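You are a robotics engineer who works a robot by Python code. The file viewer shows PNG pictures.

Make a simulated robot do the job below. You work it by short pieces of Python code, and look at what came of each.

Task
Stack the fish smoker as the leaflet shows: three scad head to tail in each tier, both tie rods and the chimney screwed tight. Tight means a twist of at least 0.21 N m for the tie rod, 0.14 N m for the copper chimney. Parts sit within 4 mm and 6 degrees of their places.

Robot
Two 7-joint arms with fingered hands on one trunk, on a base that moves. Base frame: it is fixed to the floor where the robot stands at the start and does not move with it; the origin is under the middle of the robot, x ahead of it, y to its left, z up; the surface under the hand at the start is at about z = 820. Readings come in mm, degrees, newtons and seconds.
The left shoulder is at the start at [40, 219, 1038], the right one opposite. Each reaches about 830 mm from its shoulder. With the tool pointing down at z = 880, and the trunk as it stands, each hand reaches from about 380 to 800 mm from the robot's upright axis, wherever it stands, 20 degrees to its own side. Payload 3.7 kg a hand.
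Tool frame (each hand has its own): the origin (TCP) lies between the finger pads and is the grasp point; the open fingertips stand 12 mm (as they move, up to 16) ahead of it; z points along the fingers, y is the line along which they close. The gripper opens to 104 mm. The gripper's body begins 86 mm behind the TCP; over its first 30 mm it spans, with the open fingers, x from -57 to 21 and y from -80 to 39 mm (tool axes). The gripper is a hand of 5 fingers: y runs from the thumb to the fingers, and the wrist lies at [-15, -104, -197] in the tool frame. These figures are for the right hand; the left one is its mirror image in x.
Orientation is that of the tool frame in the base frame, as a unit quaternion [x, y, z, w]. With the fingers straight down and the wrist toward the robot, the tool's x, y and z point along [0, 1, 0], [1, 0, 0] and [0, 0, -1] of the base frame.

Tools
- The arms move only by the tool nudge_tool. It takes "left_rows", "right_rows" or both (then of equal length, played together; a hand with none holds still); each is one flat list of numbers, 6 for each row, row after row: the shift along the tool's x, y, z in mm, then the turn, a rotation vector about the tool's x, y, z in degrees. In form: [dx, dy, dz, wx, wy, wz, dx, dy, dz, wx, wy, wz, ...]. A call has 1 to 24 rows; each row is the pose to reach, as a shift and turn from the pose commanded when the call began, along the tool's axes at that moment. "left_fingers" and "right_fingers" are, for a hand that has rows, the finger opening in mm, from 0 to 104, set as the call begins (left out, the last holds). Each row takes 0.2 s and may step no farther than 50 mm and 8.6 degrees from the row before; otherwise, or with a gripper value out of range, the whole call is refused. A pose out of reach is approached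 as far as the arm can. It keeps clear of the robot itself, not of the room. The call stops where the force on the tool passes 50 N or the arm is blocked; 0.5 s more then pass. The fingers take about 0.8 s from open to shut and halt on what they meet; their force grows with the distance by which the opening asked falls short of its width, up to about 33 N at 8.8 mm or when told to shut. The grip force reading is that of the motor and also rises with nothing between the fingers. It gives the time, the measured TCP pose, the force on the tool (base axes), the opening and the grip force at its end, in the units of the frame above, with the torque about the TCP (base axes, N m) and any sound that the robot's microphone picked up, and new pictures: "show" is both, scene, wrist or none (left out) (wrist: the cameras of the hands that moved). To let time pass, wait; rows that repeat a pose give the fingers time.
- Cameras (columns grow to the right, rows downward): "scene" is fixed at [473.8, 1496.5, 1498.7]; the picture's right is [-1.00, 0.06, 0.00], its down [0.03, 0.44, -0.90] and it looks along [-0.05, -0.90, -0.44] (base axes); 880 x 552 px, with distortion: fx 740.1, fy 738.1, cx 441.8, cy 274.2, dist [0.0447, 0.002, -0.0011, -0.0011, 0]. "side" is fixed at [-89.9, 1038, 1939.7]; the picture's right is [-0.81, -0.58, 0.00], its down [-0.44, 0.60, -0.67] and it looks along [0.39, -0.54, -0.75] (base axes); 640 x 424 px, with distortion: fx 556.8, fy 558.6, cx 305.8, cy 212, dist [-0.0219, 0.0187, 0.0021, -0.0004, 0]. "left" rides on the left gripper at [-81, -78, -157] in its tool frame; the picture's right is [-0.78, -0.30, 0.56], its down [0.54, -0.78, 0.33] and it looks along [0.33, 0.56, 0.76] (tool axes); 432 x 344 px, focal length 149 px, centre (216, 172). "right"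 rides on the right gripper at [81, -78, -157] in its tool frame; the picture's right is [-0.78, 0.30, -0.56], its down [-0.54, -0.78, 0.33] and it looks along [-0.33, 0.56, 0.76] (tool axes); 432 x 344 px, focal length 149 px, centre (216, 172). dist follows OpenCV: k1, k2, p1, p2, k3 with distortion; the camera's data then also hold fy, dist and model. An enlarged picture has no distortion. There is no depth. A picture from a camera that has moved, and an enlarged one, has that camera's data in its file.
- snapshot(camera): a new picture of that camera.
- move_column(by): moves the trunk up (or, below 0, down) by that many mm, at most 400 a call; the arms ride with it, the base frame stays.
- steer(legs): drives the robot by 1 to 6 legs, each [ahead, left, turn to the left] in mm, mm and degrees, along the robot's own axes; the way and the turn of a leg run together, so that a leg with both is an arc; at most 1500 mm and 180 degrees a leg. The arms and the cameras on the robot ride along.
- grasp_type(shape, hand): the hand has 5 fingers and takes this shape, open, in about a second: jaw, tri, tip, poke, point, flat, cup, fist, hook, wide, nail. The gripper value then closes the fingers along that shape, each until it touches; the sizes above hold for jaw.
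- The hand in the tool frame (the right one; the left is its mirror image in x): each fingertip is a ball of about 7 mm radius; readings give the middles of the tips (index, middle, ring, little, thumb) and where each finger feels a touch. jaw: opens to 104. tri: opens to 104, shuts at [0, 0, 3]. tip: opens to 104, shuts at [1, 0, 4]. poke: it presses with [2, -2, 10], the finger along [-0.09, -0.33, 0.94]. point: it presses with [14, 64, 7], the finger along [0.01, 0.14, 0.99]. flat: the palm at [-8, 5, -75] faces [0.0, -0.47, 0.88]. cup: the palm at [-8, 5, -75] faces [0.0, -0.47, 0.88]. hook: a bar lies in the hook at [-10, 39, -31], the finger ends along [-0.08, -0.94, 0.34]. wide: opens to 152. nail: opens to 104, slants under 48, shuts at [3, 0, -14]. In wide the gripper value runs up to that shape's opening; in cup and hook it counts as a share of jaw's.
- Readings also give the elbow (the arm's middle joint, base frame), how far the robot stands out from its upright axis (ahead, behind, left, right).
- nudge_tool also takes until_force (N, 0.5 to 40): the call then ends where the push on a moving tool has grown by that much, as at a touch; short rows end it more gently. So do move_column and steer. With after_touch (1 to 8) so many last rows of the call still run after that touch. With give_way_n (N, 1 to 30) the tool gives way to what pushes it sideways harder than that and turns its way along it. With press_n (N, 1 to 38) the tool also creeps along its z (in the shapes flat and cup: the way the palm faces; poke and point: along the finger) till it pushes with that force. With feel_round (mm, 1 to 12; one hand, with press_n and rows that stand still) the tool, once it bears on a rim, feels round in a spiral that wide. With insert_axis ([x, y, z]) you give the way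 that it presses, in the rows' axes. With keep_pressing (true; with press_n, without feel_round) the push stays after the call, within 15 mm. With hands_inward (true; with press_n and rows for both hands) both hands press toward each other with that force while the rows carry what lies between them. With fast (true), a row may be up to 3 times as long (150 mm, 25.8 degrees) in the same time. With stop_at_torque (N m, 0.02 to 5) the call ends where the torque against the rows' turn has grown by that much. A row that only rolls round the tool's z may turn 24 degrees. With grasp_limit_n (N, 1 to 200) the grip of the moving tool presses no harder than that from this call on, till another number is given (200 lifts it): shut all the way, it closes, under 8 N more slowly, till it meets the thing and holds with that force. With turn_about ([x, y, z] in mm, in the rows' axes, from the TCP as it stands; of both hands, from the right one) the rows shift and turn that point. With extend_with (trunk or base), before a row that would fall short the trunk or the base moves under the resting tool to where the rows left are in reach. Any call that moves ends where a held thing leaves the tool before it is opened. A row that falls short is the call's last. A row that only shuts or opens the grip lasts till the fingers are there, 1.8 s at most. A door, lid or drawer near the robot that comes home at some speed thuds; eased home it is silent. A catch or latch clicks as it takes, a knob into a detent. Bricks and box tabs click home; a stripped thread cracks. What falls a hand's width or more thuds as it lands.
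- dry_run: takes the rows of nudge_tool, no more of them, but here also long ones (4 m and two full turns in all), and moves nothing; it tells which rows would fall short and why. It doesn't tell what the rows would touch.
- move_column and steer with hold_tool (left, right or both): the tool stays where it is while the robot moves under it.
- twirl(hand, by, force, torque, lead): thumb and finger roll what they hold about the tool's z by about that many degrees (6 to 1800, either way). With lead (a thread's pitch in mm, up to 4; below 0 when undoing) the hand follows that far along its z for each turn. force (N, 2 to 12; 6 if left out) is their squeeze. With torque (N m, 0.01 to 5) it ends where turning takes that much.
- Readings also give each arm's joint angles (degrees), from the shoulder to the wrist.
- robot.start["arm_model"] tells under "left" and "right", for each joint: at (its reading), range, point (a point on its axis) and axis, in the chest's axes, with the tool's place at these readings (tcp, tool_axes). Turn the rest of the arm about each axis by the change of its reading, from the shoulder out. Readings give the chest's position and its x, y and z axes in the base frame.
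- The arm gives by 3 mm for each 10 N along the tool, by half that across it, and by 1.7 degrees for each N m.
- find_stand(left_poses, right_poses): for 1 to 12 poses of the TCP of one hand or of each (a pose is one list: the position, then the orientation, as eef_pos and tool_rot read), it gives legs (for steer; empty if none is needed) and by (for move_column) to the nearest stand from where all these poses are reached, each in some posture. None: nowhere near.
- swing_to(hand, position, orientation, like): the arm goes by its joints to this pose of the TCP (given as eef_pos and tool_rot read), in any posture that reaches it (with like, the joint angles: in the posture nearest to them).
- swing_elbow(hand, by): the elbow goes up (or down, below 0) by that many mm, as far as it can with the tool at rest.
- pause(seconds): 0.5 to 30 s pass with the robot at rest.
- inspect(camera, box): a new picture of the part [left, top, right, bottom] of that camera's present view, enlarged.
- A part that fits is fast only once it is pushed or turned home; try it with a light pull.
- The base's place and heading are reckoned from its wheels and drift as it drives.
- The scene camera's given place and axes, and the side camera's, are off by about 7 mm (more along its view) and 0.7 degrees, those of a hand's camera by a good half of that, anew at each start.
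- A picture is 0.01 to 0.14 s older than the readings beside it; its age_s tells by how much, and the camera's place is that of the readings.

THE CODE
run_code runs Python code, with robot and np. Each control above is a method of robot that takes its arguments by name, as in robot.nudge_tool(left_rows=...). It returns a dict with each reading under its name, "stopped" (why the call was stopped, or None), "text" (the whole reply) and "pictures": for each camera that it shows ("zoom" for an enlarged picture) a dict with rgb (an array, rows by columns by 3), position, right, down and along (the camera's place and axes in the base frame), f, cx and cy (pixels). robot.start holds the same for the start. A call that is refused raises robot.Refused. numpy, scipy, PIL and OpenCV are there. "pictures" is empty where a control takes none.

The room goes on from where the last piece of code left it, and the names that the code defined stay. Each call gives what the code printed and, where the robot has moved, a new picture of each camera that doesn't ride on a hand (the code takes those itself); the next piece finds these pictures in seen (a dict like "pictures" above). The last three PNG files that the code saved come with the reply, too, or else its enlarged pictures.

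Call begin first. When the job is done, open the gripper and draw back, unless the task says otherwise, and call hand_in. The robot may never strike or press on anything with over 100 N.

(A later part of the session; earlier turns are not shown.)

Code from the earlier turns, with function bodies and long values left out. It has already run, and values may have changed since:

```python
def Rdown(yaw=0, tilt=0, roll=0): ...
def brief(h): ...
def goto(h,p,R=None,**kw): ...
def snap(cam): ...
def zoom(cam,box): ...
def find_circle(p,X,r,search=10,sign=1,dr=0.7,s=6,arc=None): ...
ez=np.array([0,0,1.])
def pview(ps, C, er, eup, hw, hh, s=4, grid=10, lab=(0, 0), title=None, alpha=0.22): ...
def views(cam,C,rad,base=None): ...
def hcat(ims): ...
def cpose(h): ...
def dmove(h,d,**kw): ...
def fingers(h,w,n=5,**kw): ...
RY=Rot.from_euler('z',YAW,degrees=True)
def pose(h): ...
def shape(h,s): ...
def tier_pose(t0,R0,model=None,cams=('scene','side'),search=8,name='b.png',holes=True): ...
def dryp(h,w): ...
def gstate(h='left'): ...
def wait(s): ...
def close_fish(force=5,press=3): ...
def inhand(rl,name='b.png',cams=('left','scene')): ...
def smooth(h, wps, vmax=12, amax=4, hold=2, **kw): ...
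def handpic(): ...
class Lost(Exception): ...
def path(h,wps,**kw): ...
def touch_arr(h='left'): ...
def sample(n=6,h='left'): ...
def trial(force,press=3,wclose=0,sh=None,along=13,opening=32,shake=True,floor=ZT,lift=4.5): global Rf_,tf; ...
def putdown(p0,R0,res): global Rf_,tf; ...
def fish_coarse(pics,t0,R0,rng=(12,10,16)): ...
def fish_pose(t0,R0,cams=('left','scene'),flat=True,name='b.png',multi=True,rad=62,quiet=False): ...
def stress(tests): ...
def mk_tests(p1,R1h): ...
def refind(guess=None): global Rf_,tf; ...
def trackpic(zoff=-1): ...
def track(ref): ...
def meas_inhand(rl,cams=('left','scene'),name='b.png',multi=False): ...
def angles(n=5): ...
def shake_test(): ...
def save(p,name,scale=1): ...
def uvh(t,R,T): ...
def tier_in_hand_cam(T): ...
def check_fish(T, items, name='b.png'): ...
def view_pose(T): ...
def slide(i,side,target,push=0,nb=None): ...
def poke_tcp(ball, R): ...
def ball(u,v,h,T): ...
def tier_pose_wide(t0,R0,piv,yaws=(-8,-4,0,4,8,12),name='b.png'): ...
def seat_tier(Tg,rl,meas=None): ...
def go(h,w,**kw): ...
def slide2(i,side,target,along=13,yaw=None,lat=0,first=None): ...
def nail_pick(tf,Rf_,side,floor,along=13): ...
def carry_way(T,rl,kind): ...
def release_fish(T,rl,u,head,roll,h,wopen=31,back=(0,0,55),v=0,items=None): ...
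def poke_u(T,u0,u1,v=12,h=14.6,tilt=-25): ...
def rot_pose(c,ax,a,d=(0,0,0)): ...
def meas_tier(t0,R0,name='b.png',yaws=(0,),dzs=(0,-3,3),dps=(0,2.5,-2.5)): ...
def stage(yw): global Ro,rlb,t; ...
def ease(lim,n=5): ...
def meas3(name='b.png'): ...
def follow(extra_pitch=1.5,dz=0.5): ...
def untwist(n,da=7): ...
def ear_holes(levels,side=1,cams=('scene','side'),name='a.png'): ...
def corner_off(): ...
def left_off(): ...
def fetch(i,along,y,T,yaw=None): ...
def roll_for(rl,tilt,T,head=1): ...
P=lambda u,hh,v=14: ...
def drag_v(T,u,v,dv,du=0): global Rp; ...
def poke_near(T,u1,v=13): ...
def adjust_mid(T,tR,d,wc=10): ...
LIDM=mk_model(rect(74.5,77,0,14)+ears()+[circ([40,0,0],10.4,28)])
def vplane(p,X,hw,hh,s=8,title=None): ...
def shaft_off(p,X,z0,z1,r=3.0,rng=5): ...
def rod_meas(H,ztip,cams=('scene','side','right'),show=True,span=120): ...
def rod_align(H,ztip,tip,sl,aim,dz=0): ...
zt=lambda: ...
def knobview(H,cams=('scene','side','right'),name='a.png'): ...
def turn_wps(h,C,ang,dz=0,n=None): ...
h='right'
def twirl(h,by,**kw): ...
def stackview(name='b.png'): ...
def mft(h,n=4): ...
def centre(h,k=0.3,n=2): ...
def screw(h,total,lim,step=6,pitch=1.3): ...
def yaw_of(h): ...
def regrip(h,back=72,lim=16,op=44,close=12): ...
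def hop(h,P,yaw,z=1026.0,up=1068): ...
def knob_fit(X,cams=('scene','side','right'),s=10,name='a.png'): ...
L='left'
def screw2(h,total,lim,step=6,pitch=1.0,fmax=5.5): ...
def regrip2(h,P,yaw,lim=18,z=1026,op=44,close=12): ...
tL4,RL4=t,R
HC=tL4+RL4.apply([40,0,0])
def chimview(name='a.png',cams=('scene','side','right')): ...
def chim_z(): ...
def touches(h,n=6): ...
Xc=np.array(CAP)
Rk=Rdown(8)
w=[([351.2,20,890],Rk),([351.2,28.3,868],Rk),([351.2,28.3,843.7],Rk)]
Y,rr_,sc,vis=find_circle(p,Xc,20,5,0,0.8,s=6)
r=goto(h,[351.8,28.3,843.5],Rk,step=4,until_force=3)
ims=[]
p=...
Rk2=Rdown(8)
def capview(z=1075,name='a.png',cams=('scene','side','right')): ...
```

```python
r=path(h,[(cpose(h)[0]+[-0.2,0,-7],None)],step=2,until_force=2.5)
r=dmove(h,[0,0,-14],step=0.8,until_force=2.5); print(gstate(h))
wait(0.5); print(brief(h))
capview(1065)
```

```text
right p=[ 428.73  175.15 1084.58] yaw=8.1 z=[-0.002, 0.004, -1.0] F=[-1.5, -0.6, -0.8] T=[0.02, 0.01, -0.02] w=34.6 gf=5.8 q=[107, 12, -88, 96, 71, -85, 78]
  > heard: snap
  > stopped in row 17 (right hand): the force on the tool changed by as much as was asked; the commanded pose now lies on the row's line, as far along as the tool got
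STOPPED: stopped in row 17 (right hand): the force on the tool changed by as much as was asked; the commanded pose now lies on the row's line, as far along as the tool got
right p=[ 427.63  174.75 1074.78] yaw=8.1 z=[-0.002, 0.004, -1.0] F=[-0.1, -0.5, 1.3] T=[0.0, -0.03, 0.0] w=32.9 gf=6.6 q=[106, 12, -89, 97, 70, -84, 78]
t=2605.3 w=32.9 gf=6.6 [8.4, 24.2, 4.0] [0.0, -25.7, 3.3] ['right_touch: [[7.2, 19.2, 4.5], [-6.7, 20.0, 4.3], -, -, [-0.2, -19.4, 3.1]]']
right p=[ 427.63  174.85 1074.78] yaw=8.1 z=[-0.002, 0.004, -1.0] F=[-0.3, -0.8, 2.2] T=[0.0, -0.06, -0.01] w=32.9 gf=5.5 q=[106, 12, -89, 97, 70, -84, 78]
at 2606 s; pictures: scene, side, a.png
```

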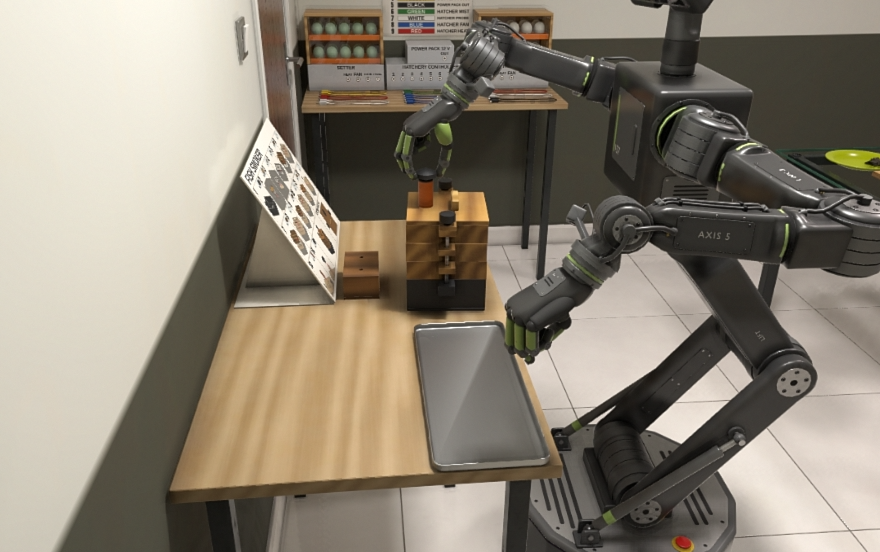

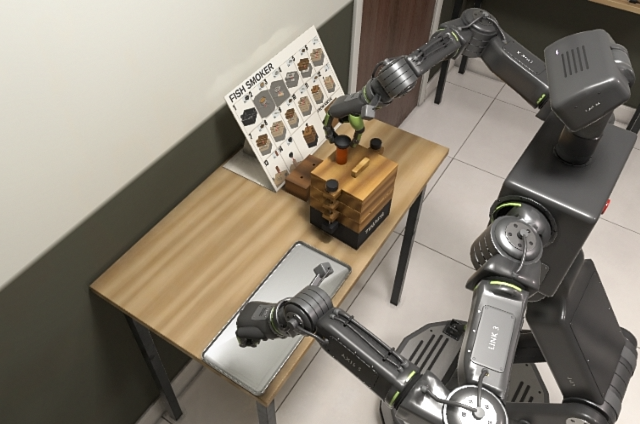

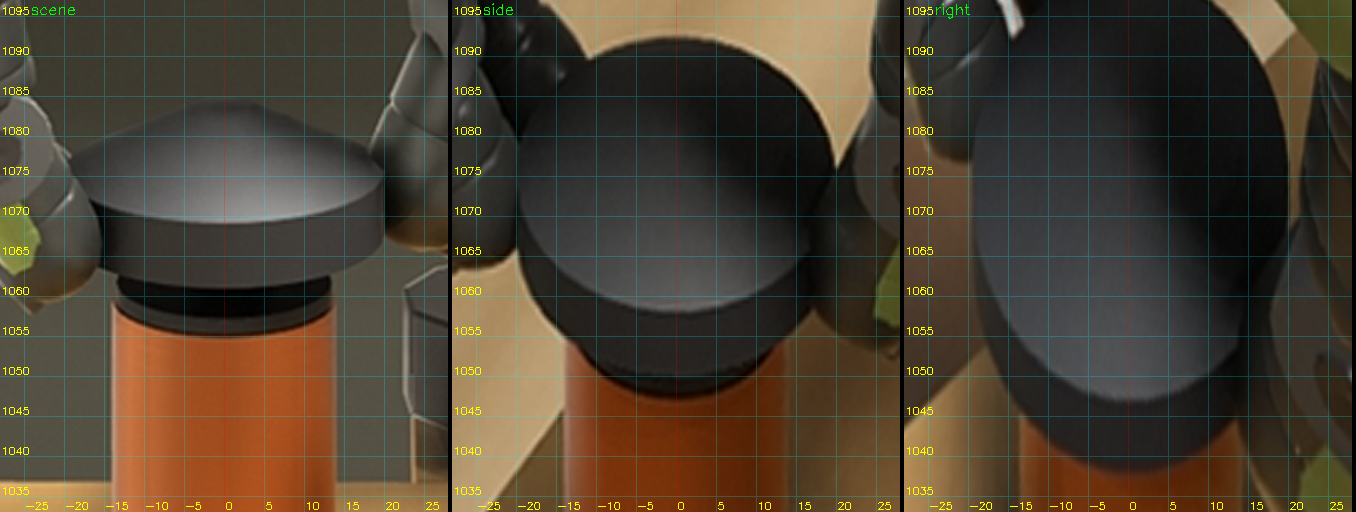

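```python
print(mft(h,2))
r=dmove(h,[0,0,2.0],step=0.4,until_force=3.0); print(mft(h,2))
capview(1065,name='b.png',cams=('scene',))
r=dmove(h,[0,0,-4.0],step=0.5,until_force=5.0); print(mft(h,2))
fingers(h,58,4)
dmove(h,[0,0,25],step=5,quiet=True); print(gstate(h))
capview(1065,cams=('scene','side'))
```

```text
(array([0.05, 0.  , 1.6 ]), array([-0.01, -0.04,  0.01]))
right p=[ 428.63  174.85 1074.08] yaw=8.1 z=[-0.0, 0.003, -1.0] F=[0.7, 0.6, -0.9] T=[0.03, -0.04, -0.04] w=32.5 gf=6.2 q=[106, 12, -89, 97, 70, -85, 78]
(array([ 0.8 , -0.75, -0.5 ]), array([-0.01, -0.03, -0.04]))
  > stopped in row 8 (right hand): the force on the tool changed by as much as was asked; the commanded pose now lies on the row's line, as far along as the tool got
STOPPED: stopped in row 8 (right hand): the force on the tool changed by as much as was asked; the commanded pose now lies on the row's line, as far along as the tool got
right p=[ 428.23  173.55 1074.48] yaw=8.1 z=[-0.002, 0.004, -1.0] F=[0.2, -1.5, 1.0] T=[-0.03, -0.05, 0.02] w=32.4 gf=5.8 q=[106, 12, -89, 97, 70, -84, 78]
(array([ 0.95, -0.95,  1.8 ]), array([-0.02, -0.01, -0.03]))
t=2615.9 w=58.2 gf=0.1 [9.2, 36.3, 4.0] [-0.1, -36.3, 2.7] []
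at 2616 s; pictures: scene, side, b.png, a.png
```

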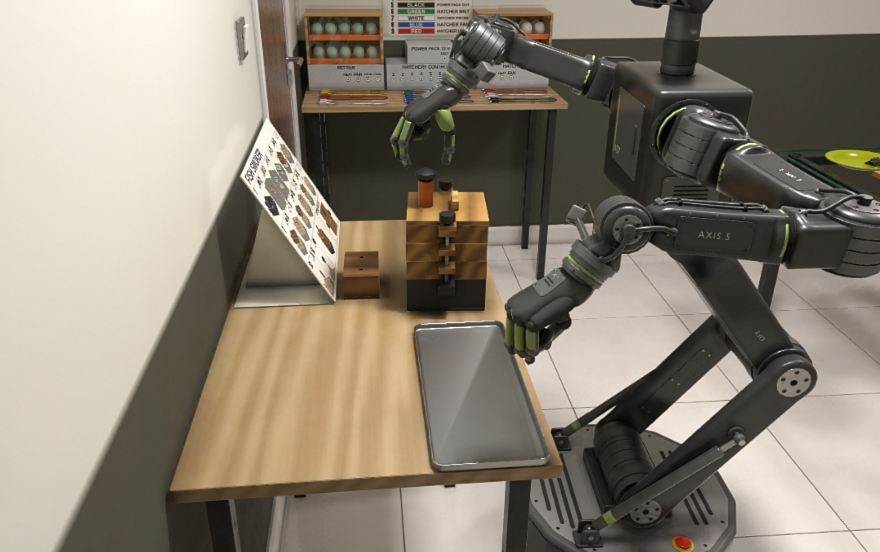

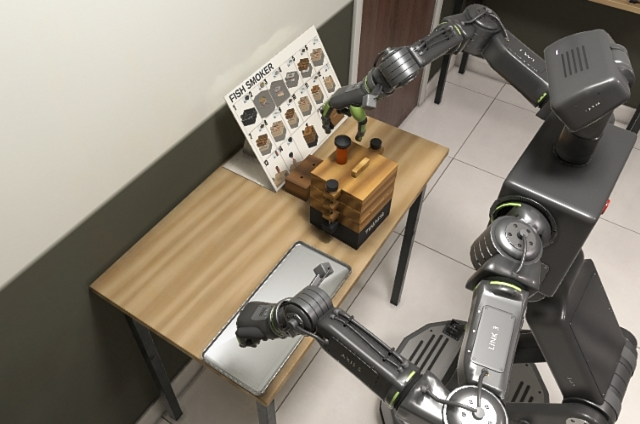

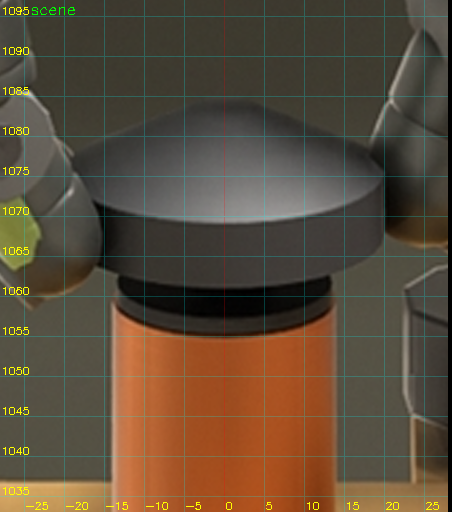

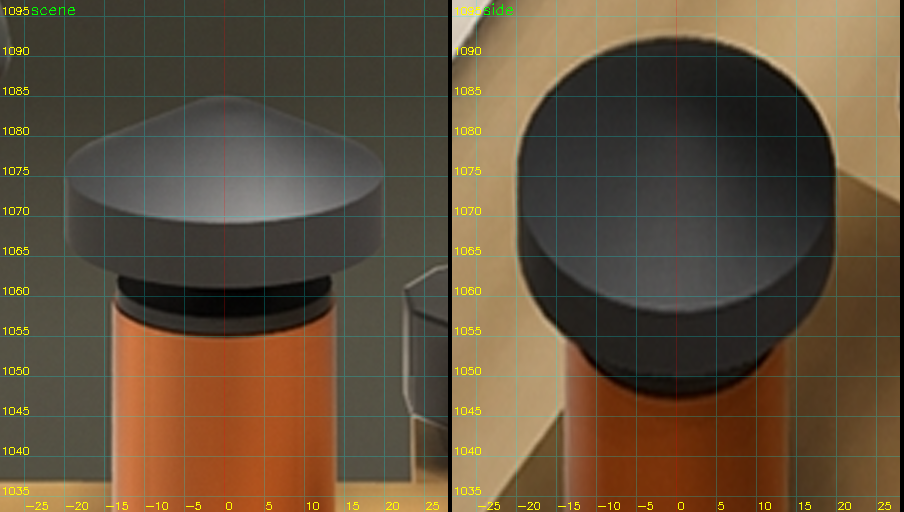

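```python
go(h,[([420,150,1135],Rk),([340,-30,1130],Rdown(5)),([320,-200,1060],Rdown(5))],vmax=16)
shape(L,'jaw'); shape(h,'jaw')
print(brief(L)); print(brief(h))
t,R=tier_pose(tL4,RL4,model=LIDM,search=5,holes=False,name=None); print('lid shift since rods',RY.inv().apply(t-tL4))
XR=t+R.apply([1.5,-92,0]); XR[2]=1028.8
XL=t+R.apply([1.5,92,0]); XL[2]=1028.8
kr2=knob_fit(XR,cams=('scene','side'),name=None); kl2=knob_fit(XL,cams=('scene','side'),name=None)
ps=[views(c,np.array([390,180,950.]),150)[1] for c in ('scene','side')]
save(ps[0]['rgb'],'a.png'); save(ps[1]['rgb'],'b.png')
# layer corners seen from the scene camera
Cn=t+R.apply([-74.5,77,0]); Cf=t+R.apply([74.5,77,0])
ims=[]
for X in (Cf,t+R.apply([0,107,0]),Cn):
    X=np.array([X[0],X[1],920.]); p=views('scene',X,100)[1]; ims.append(pview([p],X,-R.apply([1,0,0]),ez,25,105,s=4,lab=(0,920),grid=5))
save(hcat(ims),'c.png')
```

```text
right p=[ 318.34 -200.54 1059.28] yaw=5.0 z=[-0.001, -0.001, -1.0] F=[0.0, 0.4, 0.8] T=[-0.01, 0.03, 0.02] w=58.2 gf=0.0 q=[100, 88, -78, 133, 81, -77, 42]
left p=[297.7  638.7  957.68] yaw=9.9 z=[0.002, -0.007, -1.0] F=[-0.5, -0.5, 0.3] T=[0.0, -0.04, 0.03] w=96.7 gf=0.1 q=[105, 109, -103, 114, 76, -58, 18]
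right p=[ 318.54 -200.34 1059.28] yaw=5.0 z=[-0.001, -0.001, -1.0] F=[-0.9, -0.3, 0.3] T=[-0.02, -0.01, 0.02] w=98.5 gf=0.0 q=[100, 88, -78, 133, 81, -77, 42]
tier [ 388.3   178.52 1009.27] rot [-0.15 -0.11 -4.89] inl 0.54
lid shift since rods [0.01 0.39 0.1 ]
scene [386.47  84.76] flat normal 4.9
side [386.63  86.28] flat normal 4.2
scene [393.05 269.54] flat normal 6.4
side [393.03 270.21] flat normal 7.9
at 2639 s; pictures: scene, side, a.png, b.png, c.png
```

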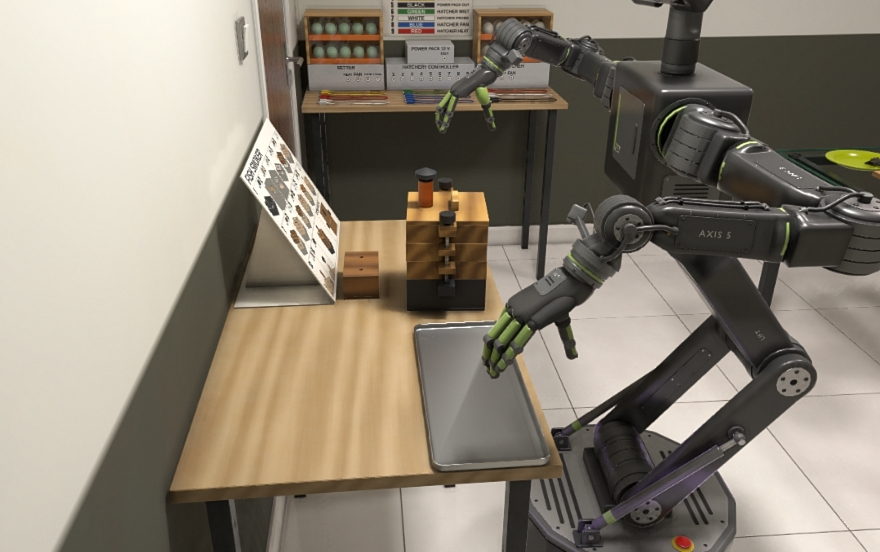

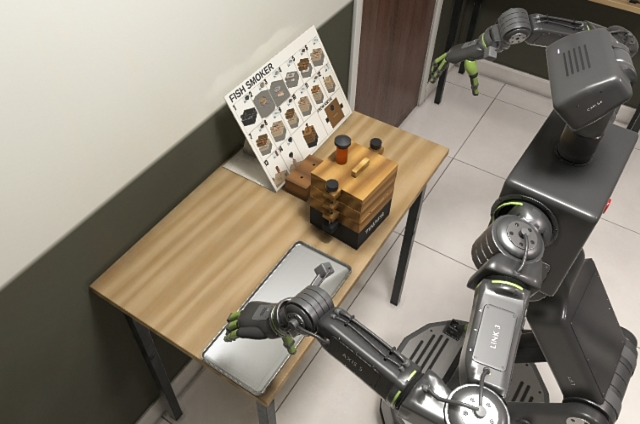

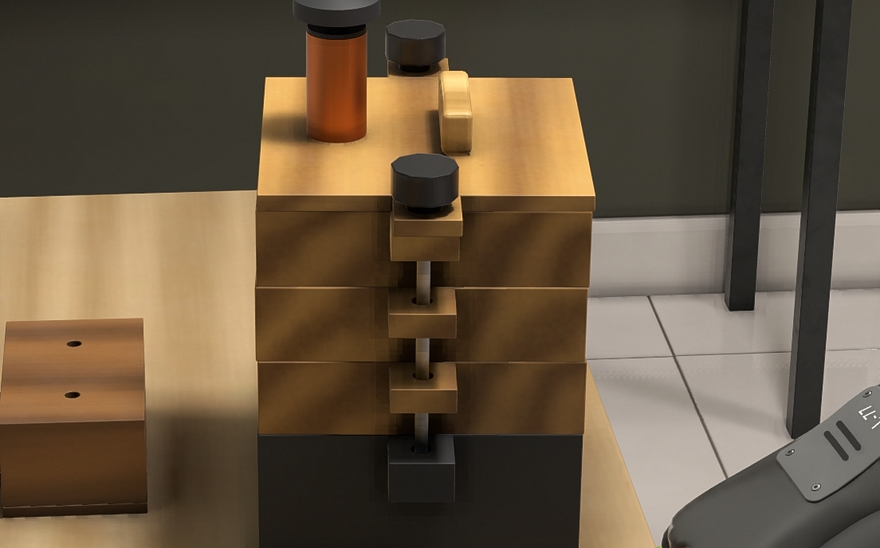

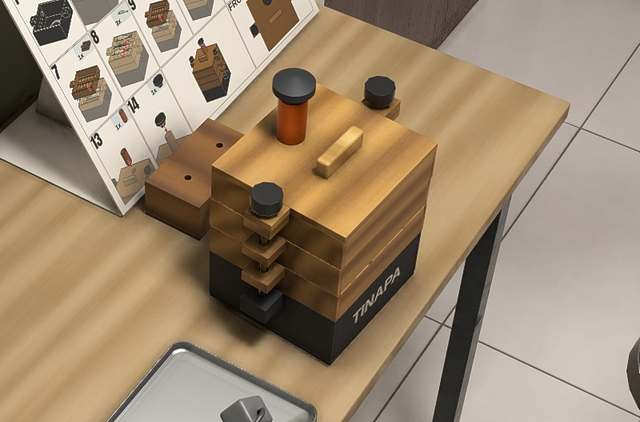

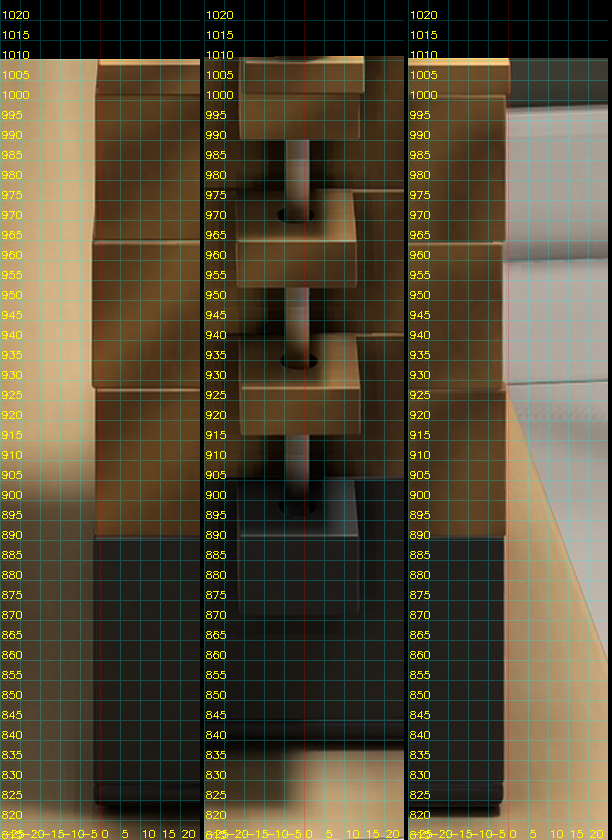

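Request:
hand_in()

```text
Handed in.
```

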